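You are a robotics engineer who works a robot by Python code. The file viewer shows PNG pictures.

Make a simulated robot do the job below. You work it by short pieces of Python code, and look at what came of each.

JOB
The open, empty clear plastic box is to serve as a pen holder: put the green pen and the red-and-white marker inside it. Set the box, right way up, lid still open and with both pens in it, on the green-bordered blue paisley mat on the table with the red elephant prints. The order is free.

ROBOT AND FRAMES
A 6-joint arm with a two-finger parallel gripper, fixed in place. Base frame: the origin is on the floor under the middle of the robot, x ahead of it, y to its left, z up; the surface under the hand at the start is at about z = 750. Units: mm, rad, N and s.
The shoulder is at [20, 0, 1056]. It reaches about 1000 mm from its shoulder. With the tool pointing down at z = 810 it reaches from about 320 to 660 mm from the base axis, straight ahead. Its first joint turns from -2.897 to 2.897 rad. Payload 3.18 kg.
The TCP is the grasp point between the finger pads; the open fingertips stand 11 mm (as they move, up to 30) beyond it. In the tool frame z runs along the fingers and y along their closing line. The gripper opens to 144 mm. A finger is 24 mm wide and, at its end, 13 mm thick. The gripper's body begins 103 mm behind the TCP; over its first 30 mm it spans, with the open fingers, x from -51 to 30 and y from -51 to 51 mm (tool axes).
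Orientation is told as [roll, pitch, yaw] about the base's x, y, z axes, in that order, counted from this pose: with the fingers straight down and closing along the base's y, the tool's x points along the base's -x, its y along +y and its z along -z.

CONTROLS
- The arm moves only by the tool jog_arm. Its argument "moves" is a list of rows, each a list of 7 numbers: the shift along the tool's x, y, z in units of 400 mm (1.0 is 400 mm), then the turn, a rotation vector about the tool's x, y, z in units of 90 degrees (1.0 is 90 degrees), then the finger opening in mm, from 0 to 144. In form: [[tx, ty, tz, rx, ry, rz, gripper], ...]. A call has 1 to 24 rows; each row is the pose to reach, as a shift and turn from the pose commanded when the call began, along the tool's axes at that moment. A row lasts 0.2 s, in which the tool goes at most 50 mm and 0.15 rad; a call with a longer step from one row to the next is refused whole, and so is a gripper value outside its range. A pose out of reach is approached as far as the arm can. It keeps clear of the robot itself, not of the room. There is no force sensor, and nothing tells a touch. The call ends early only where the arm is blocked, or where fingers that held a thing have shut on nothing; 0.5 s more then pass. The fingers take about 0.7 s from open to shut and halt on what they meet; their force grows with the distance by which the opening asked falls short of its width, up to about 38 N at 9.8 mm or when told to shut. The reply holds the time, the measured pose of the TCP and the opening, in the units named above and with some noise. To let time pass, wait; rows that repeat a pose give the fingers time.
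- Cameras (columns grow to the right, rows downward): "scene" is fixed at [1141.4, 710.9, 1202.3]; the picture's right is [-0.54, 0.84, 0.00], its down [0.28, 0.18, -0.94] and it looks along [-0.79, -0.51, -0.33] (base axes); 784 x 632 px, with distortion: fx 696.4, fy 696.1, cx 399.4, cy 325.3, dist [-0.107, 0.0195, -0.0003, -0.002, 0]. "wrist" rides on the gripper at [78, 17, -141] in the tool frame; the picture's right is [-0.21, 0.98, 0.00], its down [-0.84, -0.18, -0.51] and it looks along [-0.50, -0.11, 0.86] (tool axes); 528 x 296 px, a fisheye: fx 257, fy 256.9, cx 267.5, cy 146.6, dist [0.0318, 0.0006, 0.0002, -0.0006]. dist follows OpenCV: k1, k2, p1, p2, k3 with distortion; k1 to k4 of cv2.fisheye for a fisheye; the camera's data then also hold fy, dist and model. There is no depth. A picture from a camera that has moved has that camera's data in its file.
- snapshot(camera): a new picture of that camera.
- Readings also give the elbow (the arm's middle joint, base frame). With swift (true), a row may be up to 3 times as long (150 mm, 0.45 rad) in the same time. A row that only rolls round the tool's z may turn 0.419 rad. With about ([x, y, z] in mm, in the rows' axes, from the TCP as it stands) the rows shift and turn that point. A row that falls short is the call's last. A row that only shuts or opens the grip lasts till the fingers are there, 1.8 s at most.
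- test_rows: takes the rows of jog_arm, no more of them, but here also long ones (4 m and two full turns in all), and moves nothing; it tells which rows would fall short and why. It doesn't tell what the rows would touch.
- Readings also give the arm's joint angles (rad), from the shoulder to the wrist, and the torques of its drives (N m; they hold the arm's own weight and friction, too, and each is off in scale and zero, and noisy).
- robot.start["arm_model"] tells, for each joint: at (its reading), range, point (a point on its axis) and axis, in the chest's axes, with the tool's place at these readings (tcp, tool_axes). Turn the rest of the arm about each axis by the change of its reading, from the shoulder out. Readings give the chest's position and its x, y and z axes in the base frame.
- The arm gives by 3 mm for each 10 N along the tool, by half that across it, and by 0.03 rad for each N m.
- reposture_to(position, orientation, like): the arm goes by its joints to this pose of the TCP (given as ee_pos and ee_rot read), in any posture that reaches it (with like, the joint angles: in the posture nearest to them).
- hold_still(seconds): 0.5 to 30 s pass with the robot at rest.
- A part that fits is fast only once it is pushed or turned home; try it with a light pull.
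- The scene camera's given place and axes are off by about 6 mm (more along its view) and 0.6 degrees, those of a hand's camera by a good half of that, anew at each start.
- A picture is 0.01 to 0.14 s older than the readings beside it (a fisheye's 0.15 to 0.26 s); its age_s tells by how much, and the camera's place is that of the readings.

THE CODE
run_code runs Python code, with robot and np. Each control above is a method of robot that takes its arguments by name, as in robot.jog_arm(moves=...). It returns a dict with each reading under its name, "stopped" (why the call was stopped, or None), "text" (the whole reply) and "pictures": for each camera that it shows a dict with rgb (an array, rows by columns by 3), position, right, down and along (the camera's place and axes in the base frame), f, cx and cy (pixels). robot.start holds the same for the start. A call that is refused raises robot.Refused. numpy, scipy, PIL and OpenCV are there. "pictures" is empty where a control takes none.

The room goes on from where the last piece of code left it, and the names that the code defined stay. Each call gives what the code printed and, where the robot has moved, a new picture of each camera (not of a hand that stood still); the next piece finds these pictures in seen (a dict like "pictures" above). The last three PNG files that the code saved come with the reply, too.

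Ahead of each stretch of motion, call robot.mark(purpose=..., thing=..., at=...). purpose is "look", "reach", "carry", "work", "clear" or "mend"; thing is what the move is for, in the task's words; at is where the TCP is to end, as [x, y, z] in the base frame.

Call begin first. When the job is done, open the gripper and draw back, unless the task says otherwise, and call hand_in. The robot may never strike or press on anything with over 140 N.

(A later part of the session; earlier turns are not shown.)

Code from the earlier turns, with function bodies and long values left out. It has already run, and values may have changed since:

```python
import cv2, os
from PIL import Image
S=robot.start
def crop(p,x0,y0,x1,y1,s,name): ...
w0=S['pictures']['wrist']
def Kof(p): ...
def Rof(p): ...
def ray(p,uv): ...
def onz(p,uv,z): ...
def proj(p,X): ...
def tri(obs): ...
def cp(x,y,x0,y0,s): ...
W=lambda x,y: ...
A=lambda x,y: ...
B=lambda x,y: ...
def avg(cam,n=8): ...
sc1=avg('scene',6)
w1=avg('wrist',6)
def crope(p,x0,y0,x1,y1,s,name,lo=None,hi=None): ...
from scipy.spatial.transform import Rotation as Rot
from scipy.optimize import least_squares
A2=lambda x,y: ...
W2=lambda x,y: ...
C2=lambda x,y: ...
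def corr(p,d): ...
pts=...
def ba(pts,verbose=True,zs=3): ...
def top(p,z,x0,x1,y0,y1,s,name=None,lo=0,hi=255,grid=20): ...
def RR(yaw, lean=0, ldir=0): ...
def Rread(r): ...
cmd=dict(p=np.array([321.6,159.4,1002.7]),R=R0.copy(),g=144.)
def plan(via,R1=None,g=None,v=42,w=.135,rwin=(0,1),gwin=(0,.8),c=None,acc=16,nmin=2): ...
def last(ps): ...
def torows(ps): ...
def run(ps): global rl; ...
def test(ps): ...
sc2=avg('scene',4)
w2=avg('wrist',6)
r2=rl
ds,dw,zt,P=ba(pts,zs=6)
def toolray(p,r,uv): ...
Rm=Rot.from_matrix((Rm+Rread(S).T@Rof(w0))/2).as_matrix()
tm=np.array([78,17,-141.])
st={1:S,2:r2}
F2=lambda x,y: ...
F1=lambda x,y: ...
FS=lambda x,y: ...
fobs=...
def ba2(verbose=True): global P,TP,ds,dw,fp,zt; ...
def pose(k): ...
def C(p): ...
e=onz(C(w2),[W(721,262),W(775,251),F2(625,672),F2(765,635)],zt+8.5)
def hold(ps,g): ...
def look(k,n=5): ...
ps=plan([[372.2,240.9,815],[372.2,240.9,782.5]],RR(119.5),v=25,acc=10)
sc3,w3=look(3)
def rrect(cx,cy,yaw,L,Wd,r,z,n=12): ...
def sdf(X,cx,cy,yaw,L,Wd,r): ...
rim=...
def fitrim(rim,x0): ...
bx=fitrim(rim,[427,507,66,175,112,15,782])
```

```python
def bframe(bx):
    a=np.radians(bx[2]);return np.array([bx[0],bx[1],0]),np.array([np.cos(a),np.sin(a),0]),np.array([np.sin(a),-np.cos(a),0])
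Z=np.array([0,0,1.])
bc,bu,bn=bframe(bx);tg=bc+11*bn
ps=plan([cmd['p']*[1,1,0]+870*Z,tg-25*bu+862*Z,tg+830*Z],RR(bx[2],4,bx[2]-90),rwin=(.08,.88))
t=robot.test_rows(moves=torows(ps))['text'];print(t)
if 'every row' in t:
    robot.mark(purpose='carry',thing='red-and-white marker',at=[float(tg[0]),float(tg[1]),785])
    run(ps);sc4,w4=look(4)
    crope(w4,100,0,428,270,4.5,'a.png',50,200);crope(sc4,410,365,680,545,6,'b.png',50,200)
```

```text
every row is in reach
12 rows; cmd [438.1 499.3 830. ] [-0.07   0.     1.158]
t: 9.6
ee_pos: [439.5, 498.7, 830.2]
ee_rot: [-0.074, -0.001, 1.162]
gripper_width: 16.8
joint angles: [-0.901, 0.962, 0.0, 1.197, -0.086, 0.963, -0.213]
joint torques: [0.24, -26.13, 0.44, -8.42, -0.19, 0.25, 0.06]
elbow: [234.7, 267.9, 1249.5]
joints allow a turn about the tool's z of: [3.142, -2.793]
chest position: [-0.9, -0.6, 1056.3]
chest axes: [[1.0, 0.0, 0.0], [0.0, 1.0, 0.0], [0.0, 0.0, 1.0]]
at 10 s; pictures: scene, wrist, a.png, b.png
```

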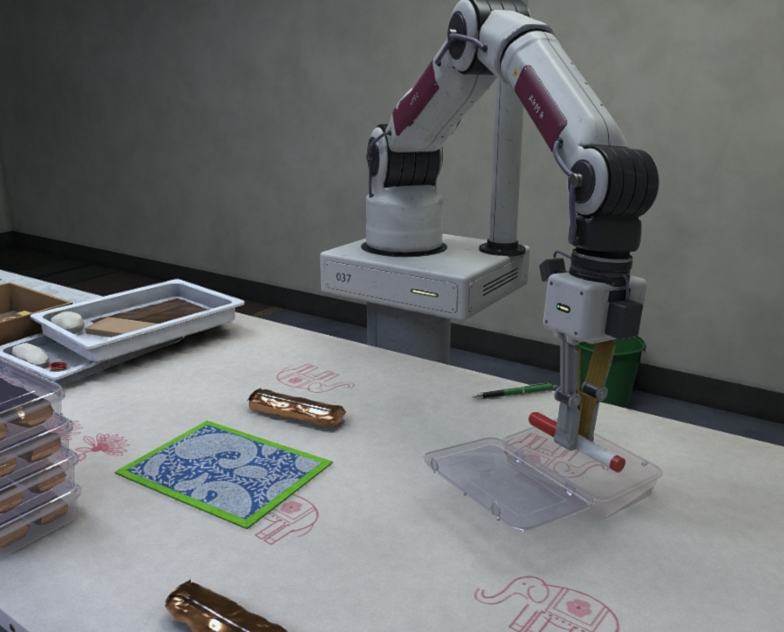

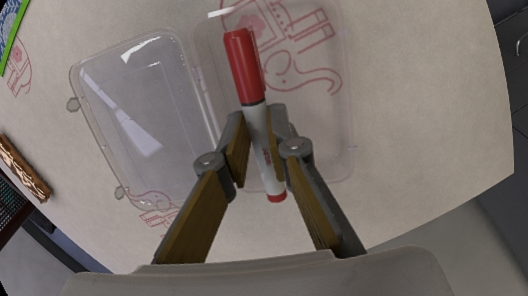

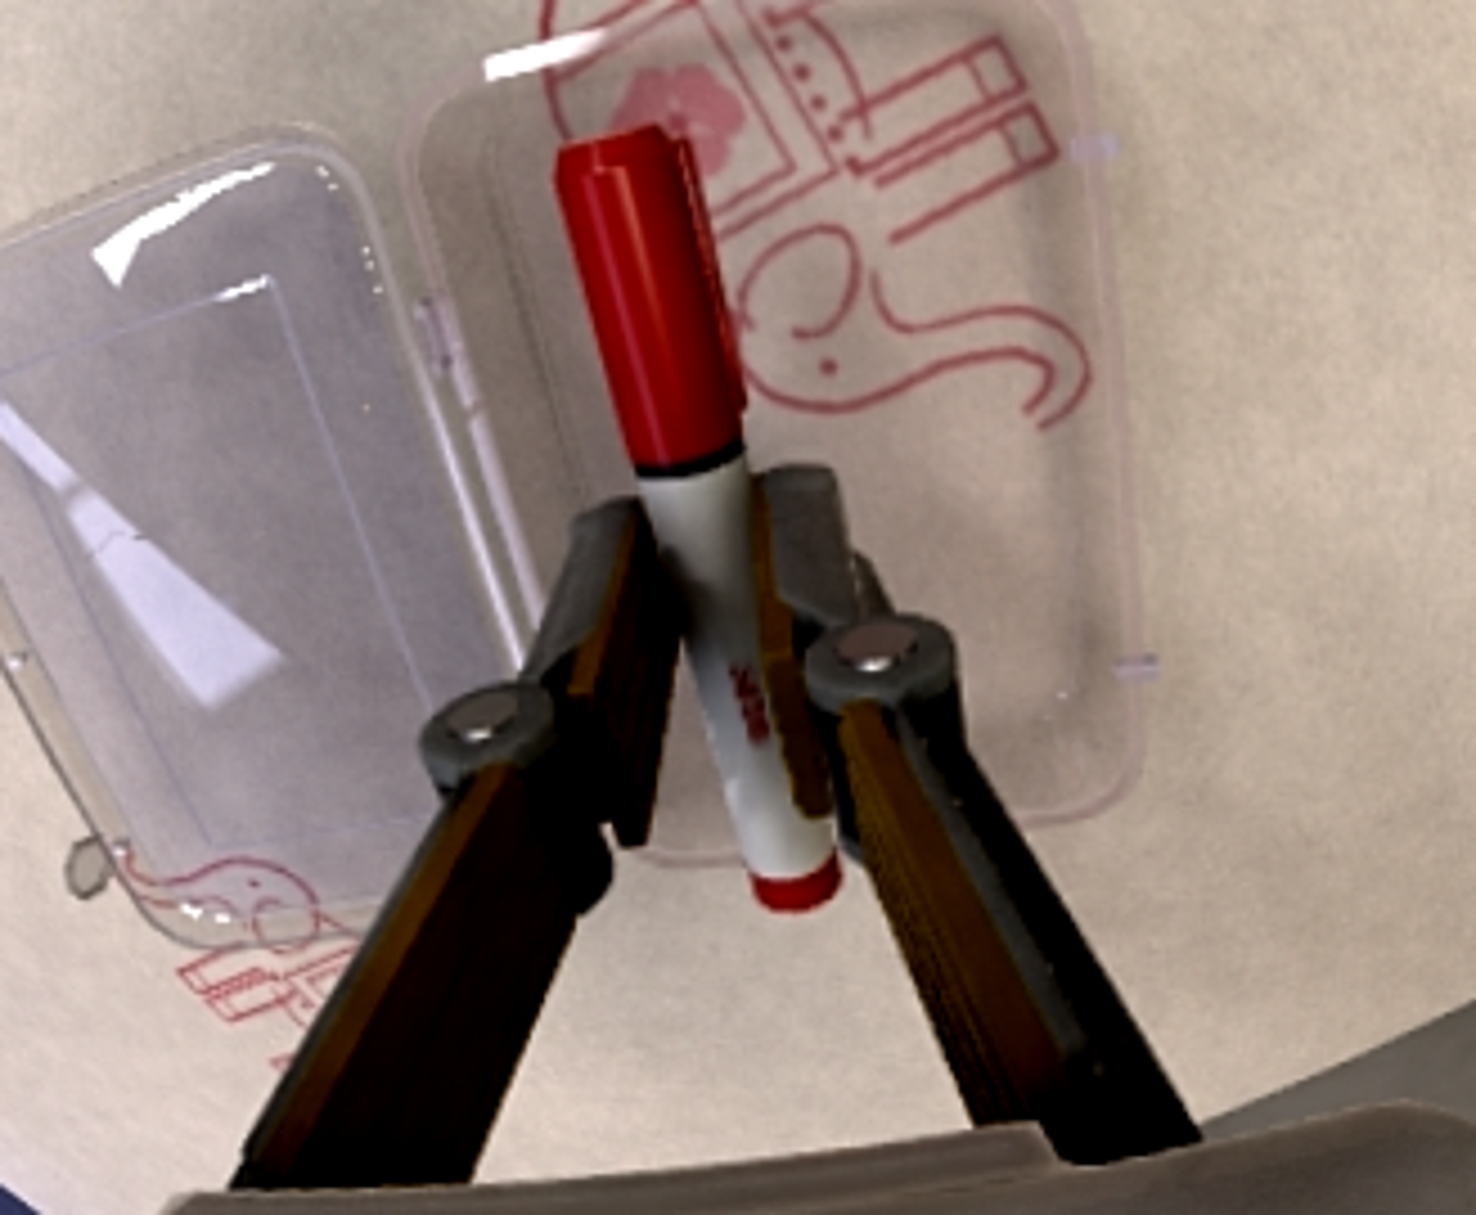

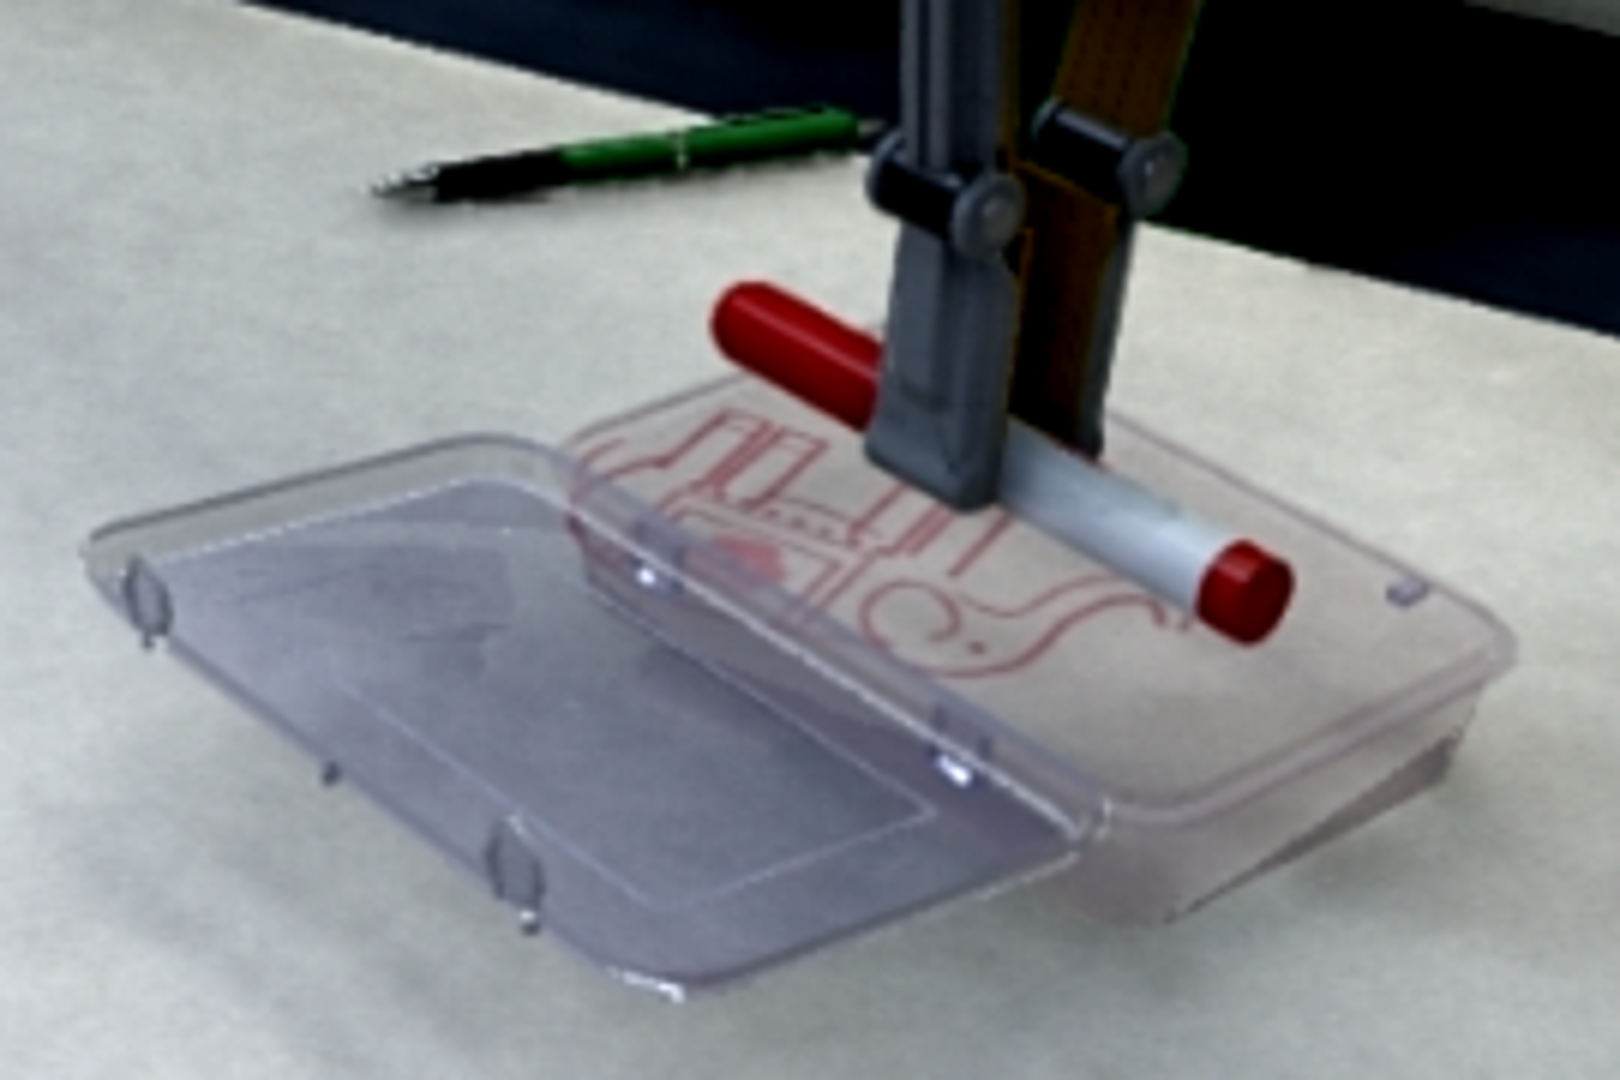

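```python
W4=lambda x,y:cp(x,y,100,0,4.5);A4=lambda x,y:cp(x,y,410,365,6)
pts['eye3'][1].append((w4,W4(828,367)))
pts['fl3'][1].append((w4,W4(675,128)))
pts['nub1'][1].append((w4,W4(1096,148)))
pts['nub2'][1].append((w4,W4(1138,667)))
pts['leg3b']=(0,[(sc1,A2(1021,268)),(w1,W2(398,148)),(w4,W4(1058,157))])
pts['eye4']=(0,[(sc1,(512.5,587.5)),(w4,W4(254,883))]); pts.pop('eye4')
ba2()
rim.append((w4,[W4(*a) for a in [(470,66),(420,98),(398,150),(410,225),(690,868),(1050,826),(1110,806),(1143,750),(1143,600),(1130,400),(1108,200),(1090,50)]]))
bx=fitrim(rim,bx)
def overlay(p,Xs,x0,y0,x1,y1,s,name,lo=50,hi=200):
    crope(p,x0,y0,x1,y1,s,name,lo,hi);im=np.array(Image.open(name))
    for X,col in zip(Xs,[(0,255,0),(0,200,255),(255,255,0),(255,0,255)]*3):
        for u in proj(C(p),X): cv2.circle(im,(int((u[0]-x0+.5)*s),int((u[1]-y0+.5)*s)),1,col,-1)
    Image.fromarray(im).save(name)
Xs=[rrect(*bx),rrect(bx[0],bx[1],bx[2],bx[3]-20,bx[4]-20,8,zt)]
overlay(w4,Xs,170,0,380,210,6,'a.png',80,180);overlay(sc1,Xs,490,405,680,530,7,'b.png',80,180)
t,R=pose(4);print(R.T@(tri([(C(sc4),A4(1260,600)),(C(w4),W4(799,893))])[0]-t))
t,R=pose(3);print(R.T@(P['mcap']-t),R.T@(P['mend']-t))
```

```text
mat1 [567.1  31.  751.7] [[0.1, 0.2], [-0.2, 0.2]]
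mat2 [556.4 239.7 751.6] [[-0.0, 0.0], [0.0, -0.1], [0.4, -0.1], [-0.3, 0.1]]
mat3 [712.2 247.6 751.8] [[-0.1, 0.0], [0.1, -0.3]]
mat4 [723.2  39.2 751.6] [[0.0, 0.0], [-0.1, 0.1]]
fl1 [393.8  39.7 749.6] [[-0.2, -0.1], [0.2, -0.1]]
fl2 [655.9 259.7 749.6] [[0.3, 0.3], [0.2, -0.5], [-0.2, -0.6]]
fl3 [414.8 440.5 749.7] [[-1.6, 0.5], [0.1, 0.1], [0.7, 0.1]]
eye3 [418.5 494.6 749.6] [[-0.1, -0.1], [0.3, 0.2], [0.1, -0.0]]
leg3 [353.5 411.3 749.6] [[0.6, -0.3], [-1.0, 0.5], [-0.0, 0.1]]
leg2 [717.1 286.2 749.6] [[-0.2, -0.1], [0.4, -0.1]]
leg1 [333.6  12.7 749.6] [[0.7, -0.5], [-0.2, 0.9]]
nub1 [355.8 480.6 775.7] [[0.3, -0.0], [0.1, -0.1], [-0.2, -0.1]]
nub2 [395.9 571.9 775.6] [[0.1, -0.1], [-0.0, 0.0], [-0.1, -0.1]]
h1 [465.8 444.1 777.8] [[0.1, -0.0], [-0.2, 0.1]]
h2 [498.3 517.7 777.9] [[0.2, -0.1], [-0.4, 0.2]]
mcap [405.9 181.9 758.6] [[0.1, 0.0], [0.1, 0.1], [0.1, -0.1]]
mend [338.9 299.1 758. ] [[-0.0, 0.0], [0.1, 0.1], [0.1, -0.0]]
ptip [306.2 298.9 753.9] [[-1.0, 0.6], [-0.0, 0.0], [0.3, 0.8]]
pgrip [266.4 332.8 756.1] [[-0.2, -0.6], [0.7, -1.3], [-0.7, -0.9]]
leg3b [359.8 483.6 749.6] [[0.1, -0.0], [0.1, -0.4], [-0.2, 0.0]]
f [0.5 0.2]f [-0.2  0.2]f [ 0.1 -0.1]f [-0.1  0.1]f [-0.   0.3]f [-0.4 -0.1]f [ 0.1 -0.2]f [ 0.4 -0.2]f [-0.4  0.3]f [0.2 0.2]f [-0.4 -0. ]
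ds [ 0.037  5.505 10.345 -0.005  0.001 -0.006] dw [ 6.27   1.096  0.829  0.004 -0.    -0.003] z 749.6113532851392 fp [11.848 10.63  29.973  1.168  0.439] sd z 1.0760021488392597
[[ 0.069  0.1    0.389  0.     0.     0.001]
 [-0.159 -0.237 -0.266 -0.     0.    -0.002]
 [ 0.227  0.094  0.266  0.    -0.001  0.   ]
 [-0.115  0.047 -0.258  0.     0.    -0.   ]]
[427.936 503.444  66.254 167.503 112.506  16.238 779.746] [-1.1  0.2  0.9  2.   0.4 -1.  -1.8 -1.2 -0.2 -0.1  0.3  0.1 -0.  -0.2 -1.  -0.7 -0.6 -0.3 -0.1  0.2  0.4  0.1 -0.1 -0.9 -0.7 -0.1  0.8 -0.1 -0.
 -0.2  0.4  1.4  1.3  0.9  1.1]
[-68.356  -0.311  22.806]
[67.41  -0.998 24.62 ] [-67.555  -0.016  25.07 ]
at 10 s; pictures: a.png, b.png
```

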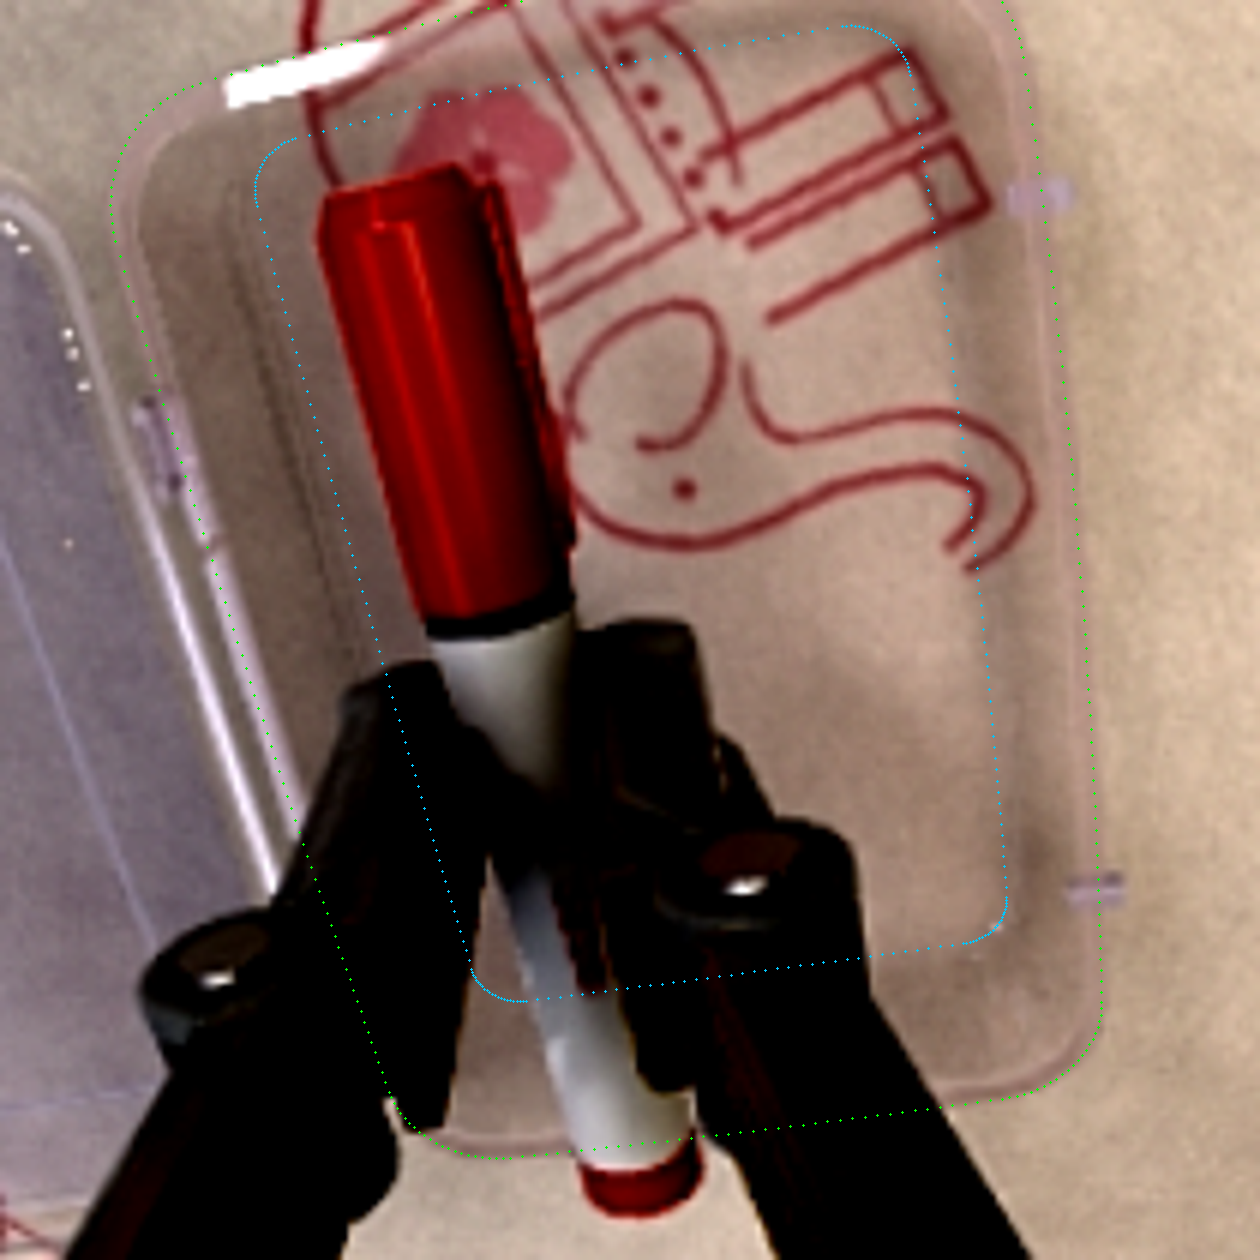

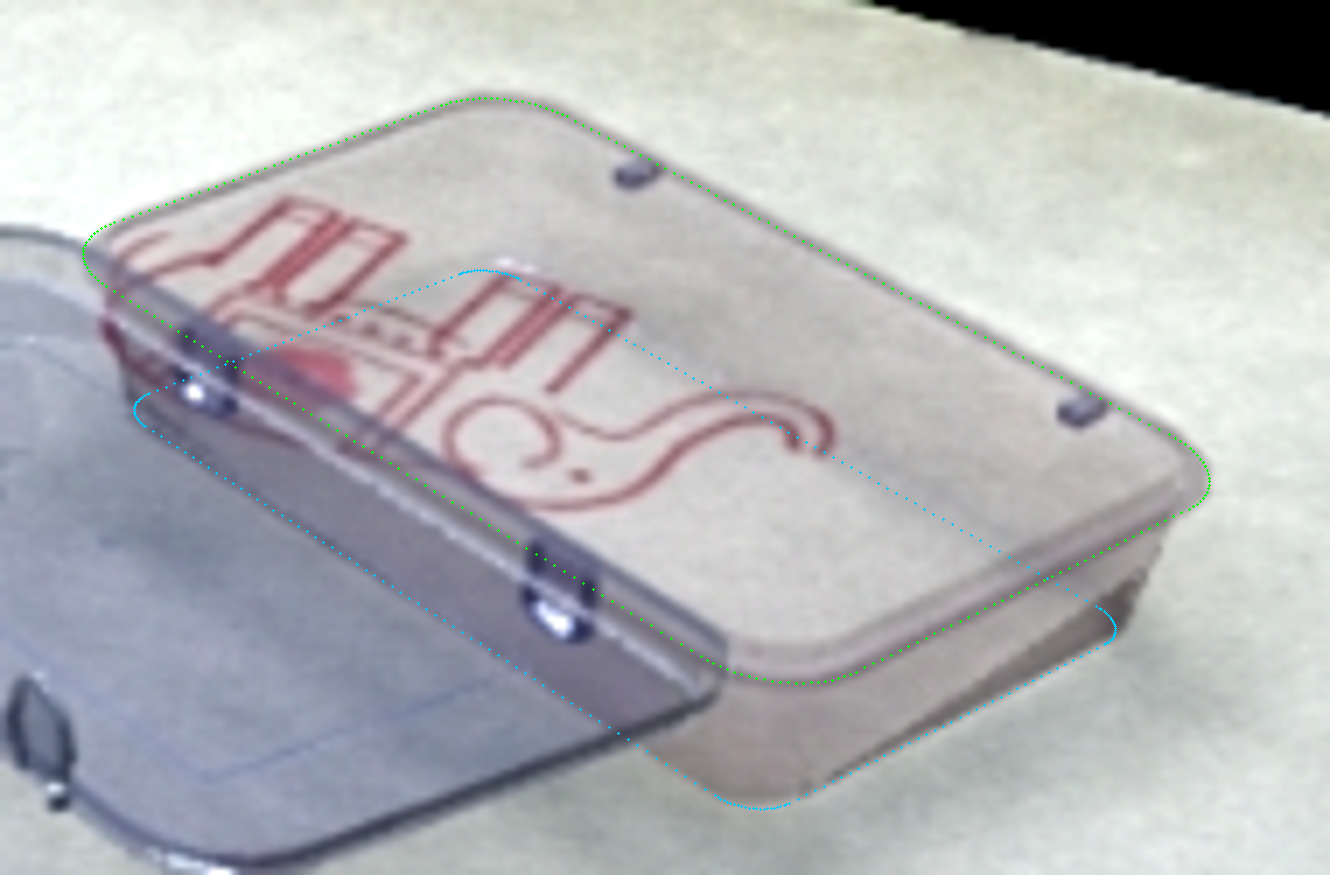

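```python
bc,bu,bn=bframe(bx);tg=bc+11.5*bn
robot.mark(purpose='carry',thing='red-and-white marker',at=[float(tg[0]),float(tg[1]),785.3])
ps=plan([tg+785.3*Z],v=20,acc=8)
run(hold(ps,28))
sc5,w5=look(5,3)
crope(w5,100,0,428,270,4.5,'a.png',50,200);overlay(sc5,Xs,410,365,680,545,6,'b.png',50,200)
```

```text
6 rows; cmd [438.5 498.8 785.3] [-0.07   0.     1.158]
t: 11.2
ee_pos: [437.6, 500.1, 784.7]
ee_rot: [-0.074, 0.001, 1.163]
gripper_width: 27.5
joint angles: [-0.904, 1.026, 0.0, 1.208, -0.091, 0.892, -0.202]
joint torques: [0.64, -25.66, 0.38, -8.03, -0.12, 0.18, 0.04]
elbow: [239.7, 280.8, 1228.4]
joints allow a turn about the tool's z of: [3.142, -2.793]
chest position: [-0.9, -0.6, 1056.3]
chest axes: [[1.0, 0.0, 0.0], [0.0, 1.0, 0.0], [0.0, 0.0, 1.0]]
at 11 s; pictures: scene, wrist, a.png, b.png
```

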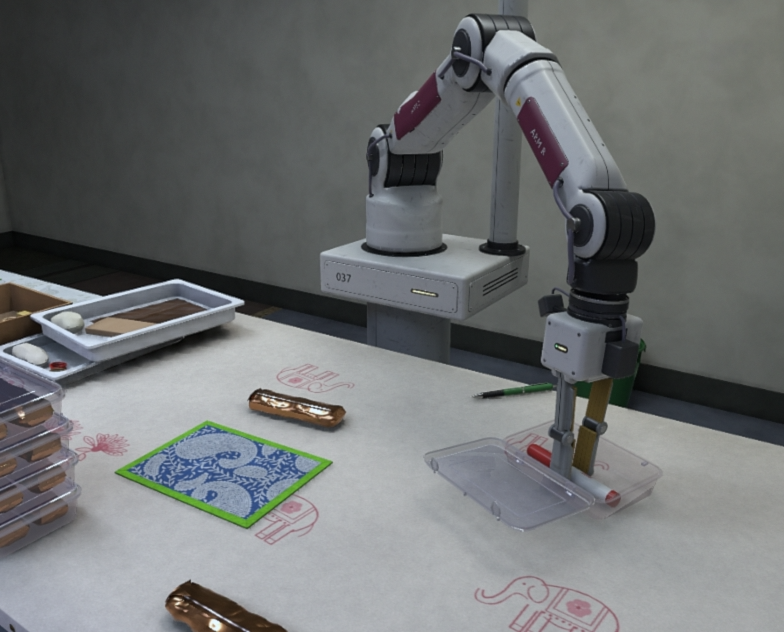

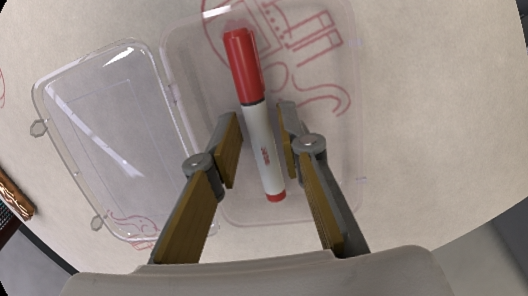

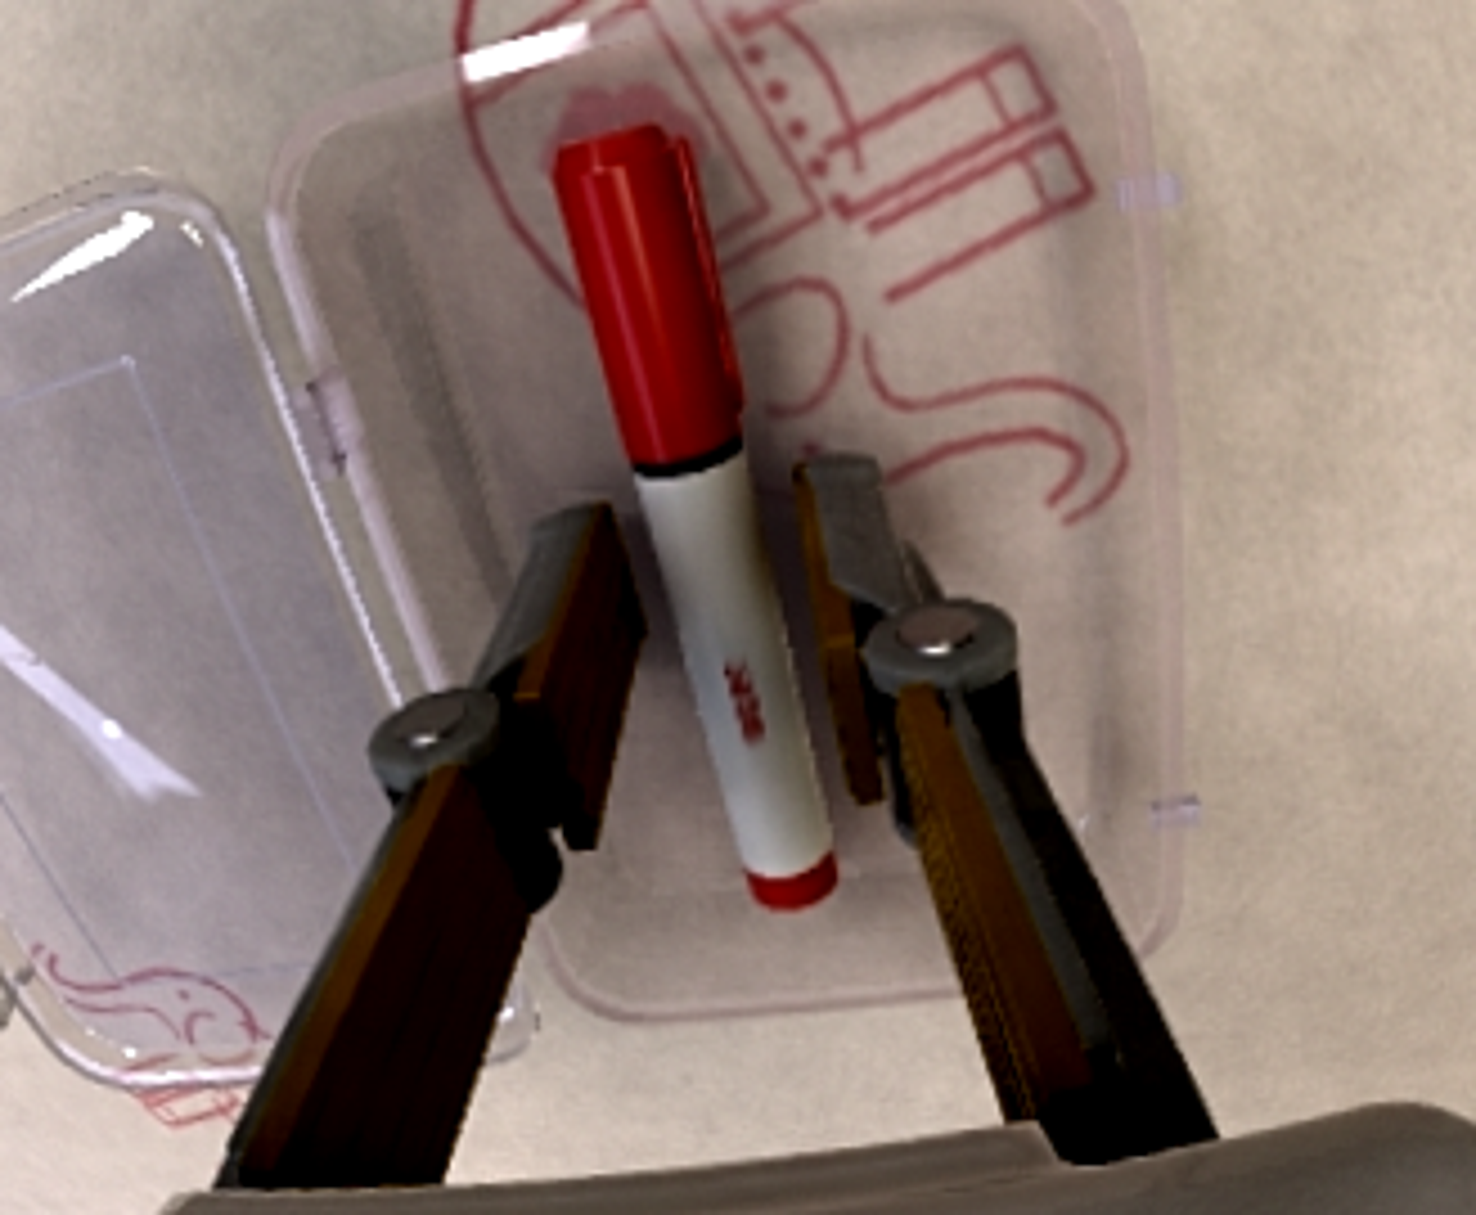

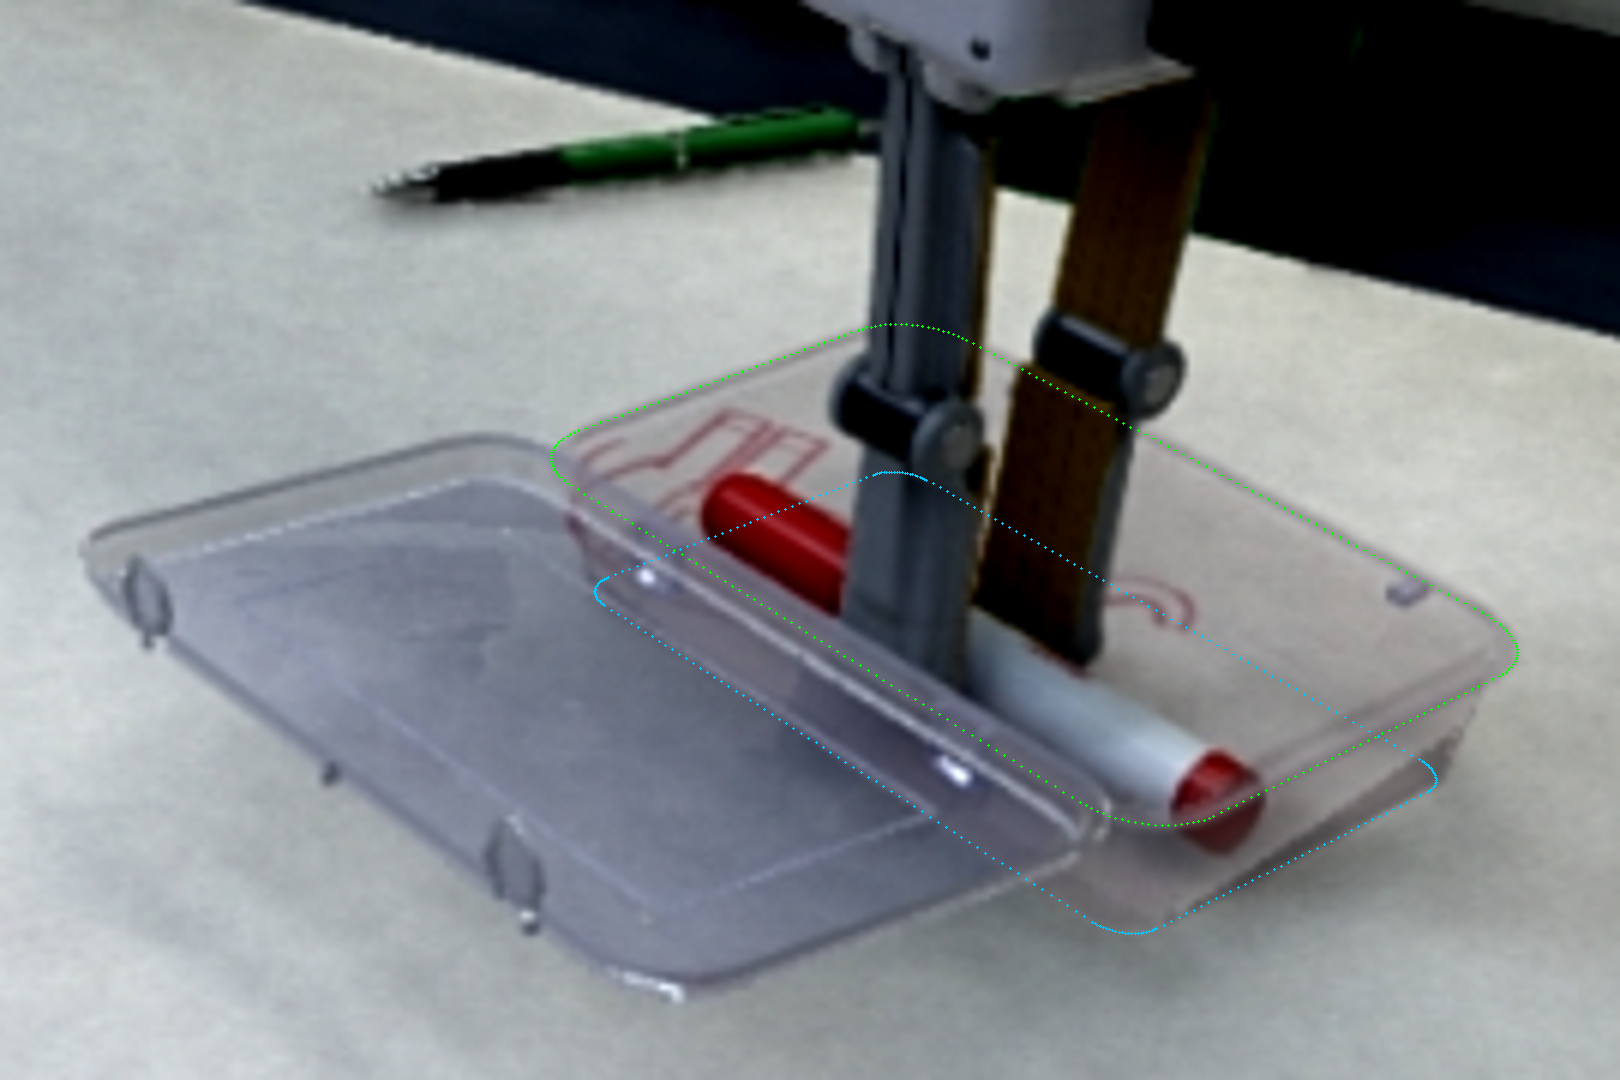

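```python
e=onz(C(sc1),[B(793,220),B(1305,155)],zt+5.5);pc=e.mean(0)*[1,1,0];py=np.degrees(np.arctan2(*(e[1]-e[0])[[1,0]]));print(pc,py)
p0=cmd['p']*[1,1,0]
ps=plan([p0-2*bn+815*Z,p0-6*bn-12*bu+858*Z,pc+865*Z,pc+820*Z],RR(py),34,rwin=(.13,.92),gwin=(.3,.35),w=.145)
t=robot.test_rows(moves=torows(ps))['text'];print(t);print(np.array([p[0] for p in ps]))
if 'every row' in t:
    robot.mark(purpose='reach',thing='green pen',at=[float(pc[0]),float(pc[1]),781.5])
    run(ps);sc6,w6=look(6)
    crop(w6,150,0,400,230,5.5,'a.png');crop(sc6,440,330,680,545,5,'b.png')
```

```text
[253.579 346.142   0.   ] 138.78009297978605
every row is in reach
[[437.917 498.93  793.262]
 [435.518 497.894 817.054]
 [422.912 486.525 847.471]
 [400.883 467.967 855.092]
 [381.784 452.064 858.317]
 [364.049 437.362 860.137]
 [346.769 423.075 861.238]
 [329.235 408.598 861.752]
 [310.628 393.238 861.061]
 [289.561 375.847 857.792]
 [265.293 355.813 846.462]
 [254.325 346.758 827.902]
 [253.579 346.142 820.   ]]
13 rows; cmd [253.6 346.1 820. ] [0.    0.    2.422]
t: 14.4
ee_pos: [253.5, 346.1, 820.3]
ee_rot: [-0.002, 0.004, 2.417]
gripper_width: 33.6
joint angles: [-0.983, 0.543, 0.0, 2.15, -0.01, 0.447, -1.428]
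joint torques: [0.77, -16.73, 0.35, -5.27, 0.03, 0.18, 0.02]
elbow: [150.4, 194.4, 1371.6]
joints allow a turn about the tool's z of: [4.363, -1.571]
chest position: [-0.9, -0.6, 1056.3]
chest axes: [[1.0, 0.0, 0.0], [0.0, 1.0, 0.0], [0.0, 0.0, 1.0]]
at 14 s; pictures: scene, wrist, a.png, b.png
```

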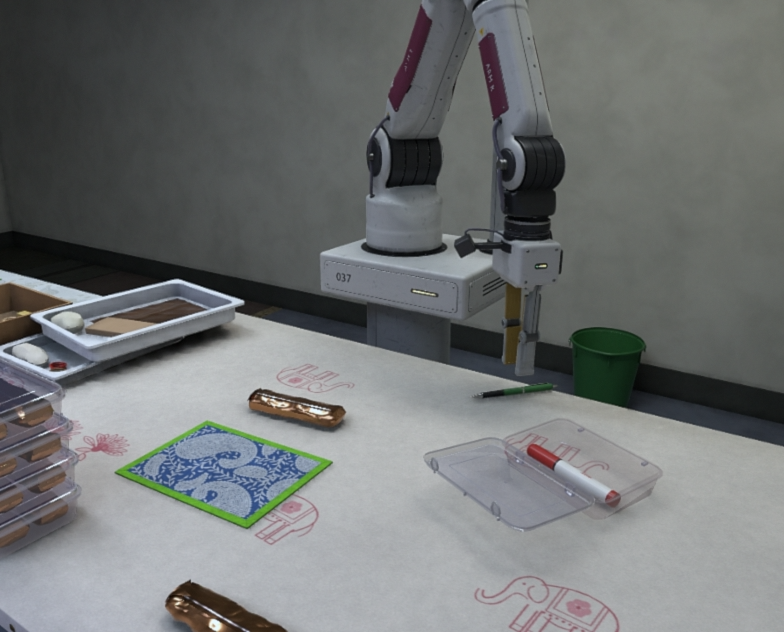

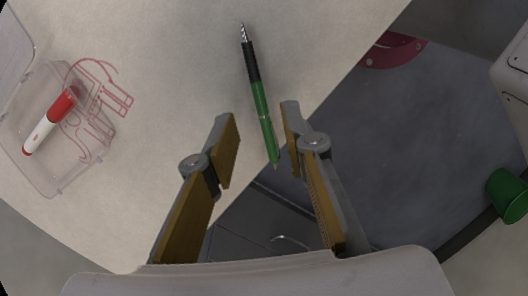

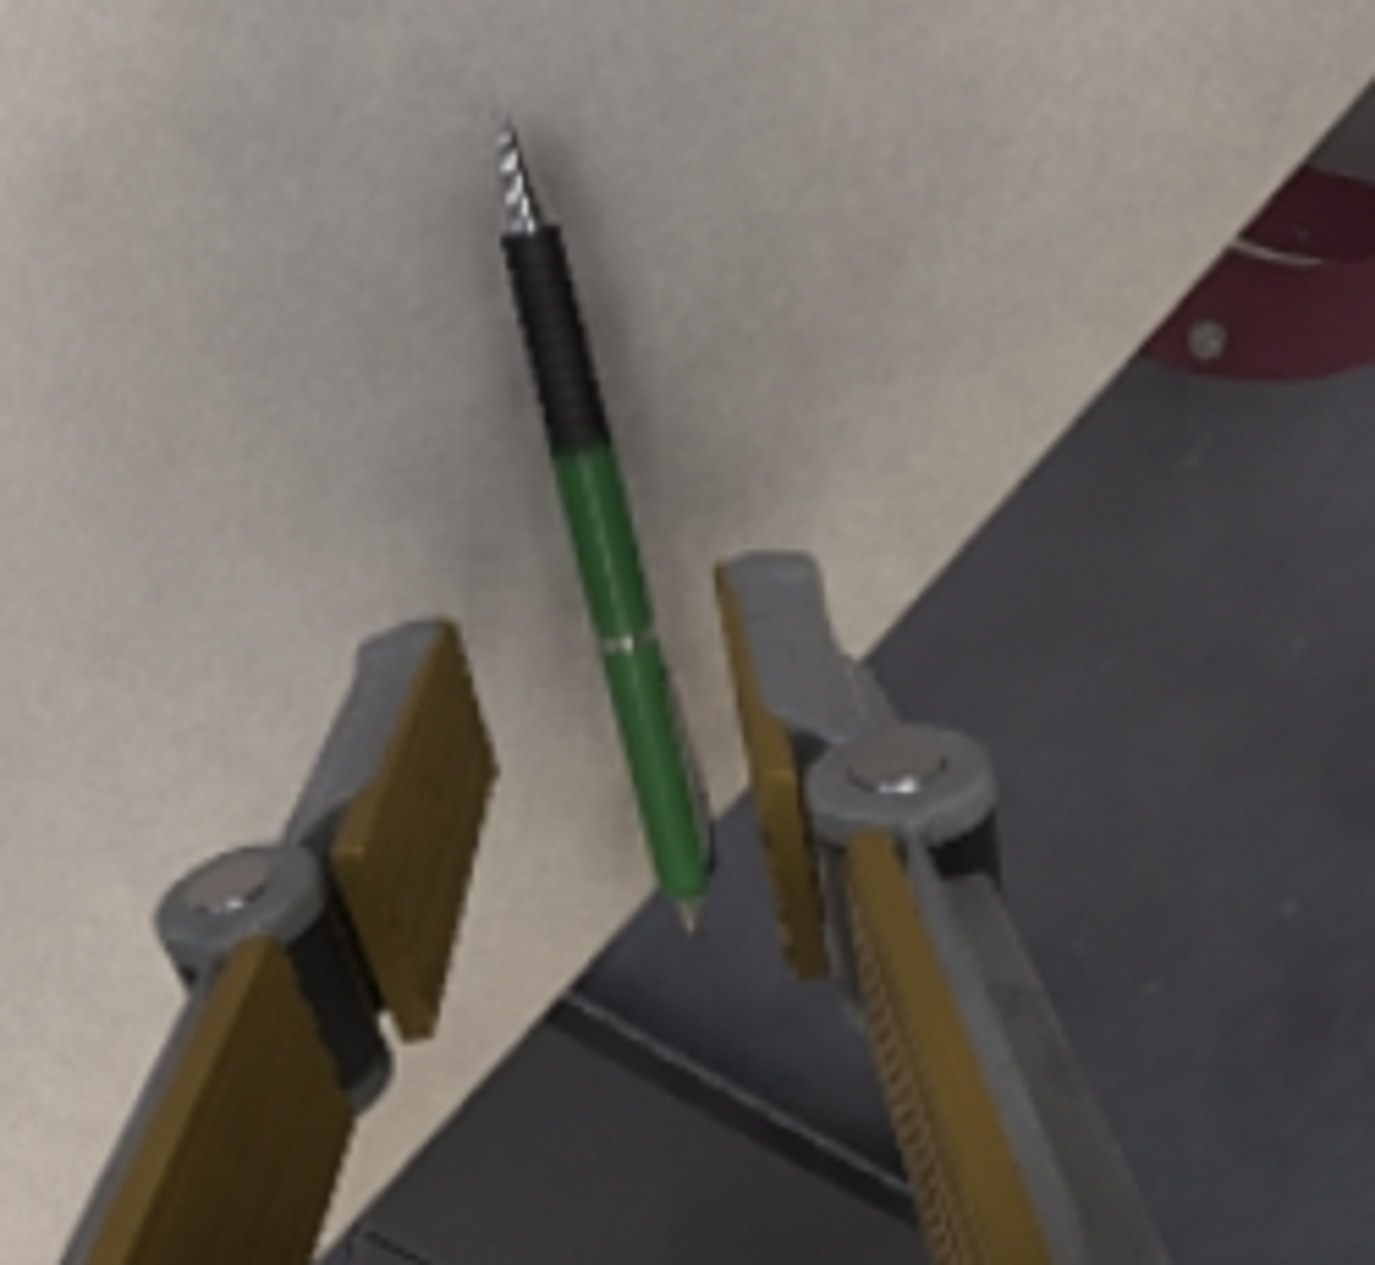

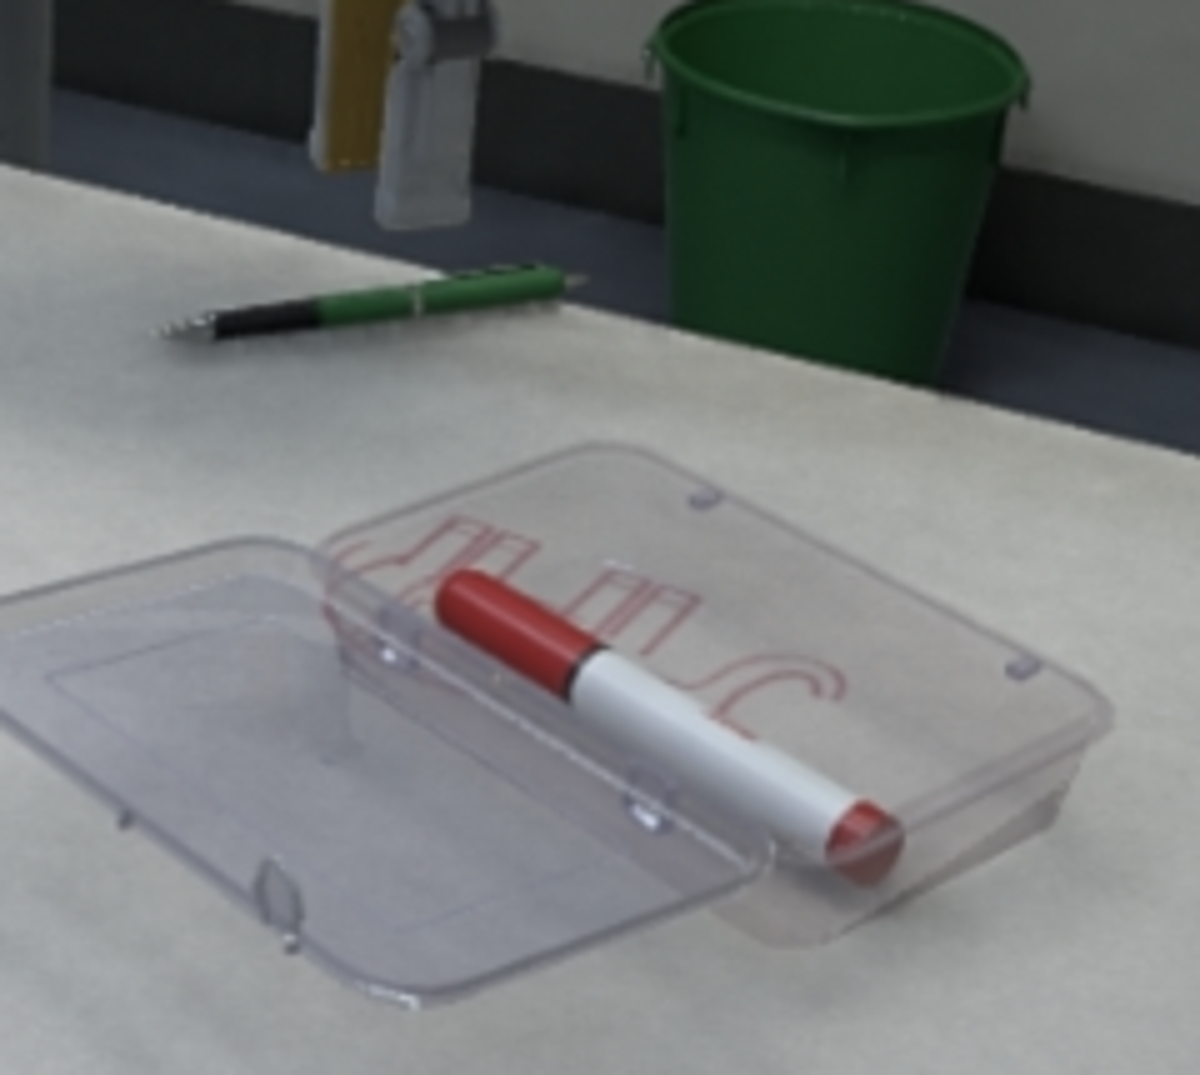

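```python
W6=lambda x,y:cp(x,y,150,0,5.5);S6=lambda x,y:cp(x,y,440,330,5)
pts['ptip']=(None,[(sc6,S6(151,335)),(w1,W(1057,110)),(w2,W(892,503)),(w6,W6(504,110))])
pts.pop('pgrip')
pts['pend']=(None,[(sc6,S6(589,278)),(w6,W6(695,936))])
pts['pring']=(None,[(sc6,S6(418,299)),(w6,W6(626,636))])
pts['leg3b'][1].append((w5,W4(1096,194)))
pts['nub1'][1].append((w5,W4(1150,191)));pts['nub2'][1].append((w5,W4(1177,812)))
fobs+=[(w5,W4(610,502),1,-1,0),(w5,W4(648,628),-1,-1,0),(w6,W6(455,618),1,-1,0),(w6,W6(500,770),-1,-1,0),(w6,W6(713,565),1,1,0)]
ba2(False)
print([P[k] for k in('ptip','pring','pend')])
e=onz(C(w6),[W6(504,110),W6(501,238),W6(558,226),W6(554,458),W6(611,443),W6(600,648),W6(654,634),W6(695,936)],zt+5.3);print(e)
t,R=pose(6);print((e-t)@R)
```

```text
ds [ 0.04   5.4    9.823 -0.005  0.001 -0.005] dw [ 6.208  0.843  0.884  0.003  0.    -0.003] z 749.4565403250081 fp [11.789 10.657 29.851  1.151  0.523] sd z 1.0540359442473854
[[ 0.168  0.022  0.227  0.     0.001  0.001]
 [-0.053 -0.381 -0.276 -0.001  0.    -0.002]
 [ 0.271  0.059  0.293  0.    -0.001  0.   ]
 [ 0.003  0.143 -0.256  0.    -0.    -0.   ]
 [-0.081 -0.327 -0.046  0.    -0.     0.   ]
 [-0.291  0.513  0.171  0.     0.     0.   ]]
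[array([306.882, 297.994, 754.005]), array([244.996, 353.607, 755.071]), array([201.431, 392.56 , 755.367])]
[[306.875 297.857 754.757]
 [296.583 313.303 754.757]
 [290.925 307.139 754.757]
 [271.158 336.1   754.757]
 [265.607 329.135 754.757]
 [247.266 357.501 754.757]
 [241.801 350.435 754.757]
 [201.128 392.931 754.757]]
[[ 72.261   1.076  65.976]
 [ 54.316  -3.668  65.92 ]
 [ 54.166   4.698  65.902]
 [ 20.168  -3.886  65.797]
 [ 20.629   5.008  65.78 ]
 [-11.906  -4.075  65.681]
 [-11.314   4.838  65.664]
 [-69.936  -0.024  65.461]]
at 14 s; pictures: none, as the robot has not moved
```

```python
pu=P['ptip']-P['pend'];pu[2]=0;pu/=np.linalg.norm(pu);pc=(P['ptip']+P['pend'])/2*[1,1,0];pg=pc+2*pu
robot.mark(purpose='reach',thing='green pen',at=[float(pg[0]),float(pg[1]),780.8])
run(hold(plan([pg+780.8*Z],RR(138.2),v=20,acc=8),0))
sc7,w7=look(7,3)
crop(w7,150,0,400,230,5.5,'a.png');crop(sc7,440,330,680,545,5,'b.png')
```

```text
6 rows; cmd [255.6 343.9 780.8] [0.    0.    2.412]
t: 16.6
ee_pos: [257.5, 343.6, 782.2]
ee_rot: [-0.002, 0.002, 2.411]
gripper_width: 9.9
joint angles: [-0.972, 0.637, 0.0, 2.152, -0.012, 0.353, -1.426]
joint torques: [0.32, -18.06, 0.18, -4.78, -0.06, 0.27, 0.04]
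elbow: [169.4, 218.7, 1348.0]
joints allow a turn about the tool's z of: [4.363, -1.571]
chest position: [-0.9, -0.6, 1056.3]
chest axes: [[1.0, 0.0, 0.0], [0.0, 1.0, 0.0], [0.0, 0.0, 1.0]]
at 17 s; pictures: scene, wrist, a.png, b.png
```

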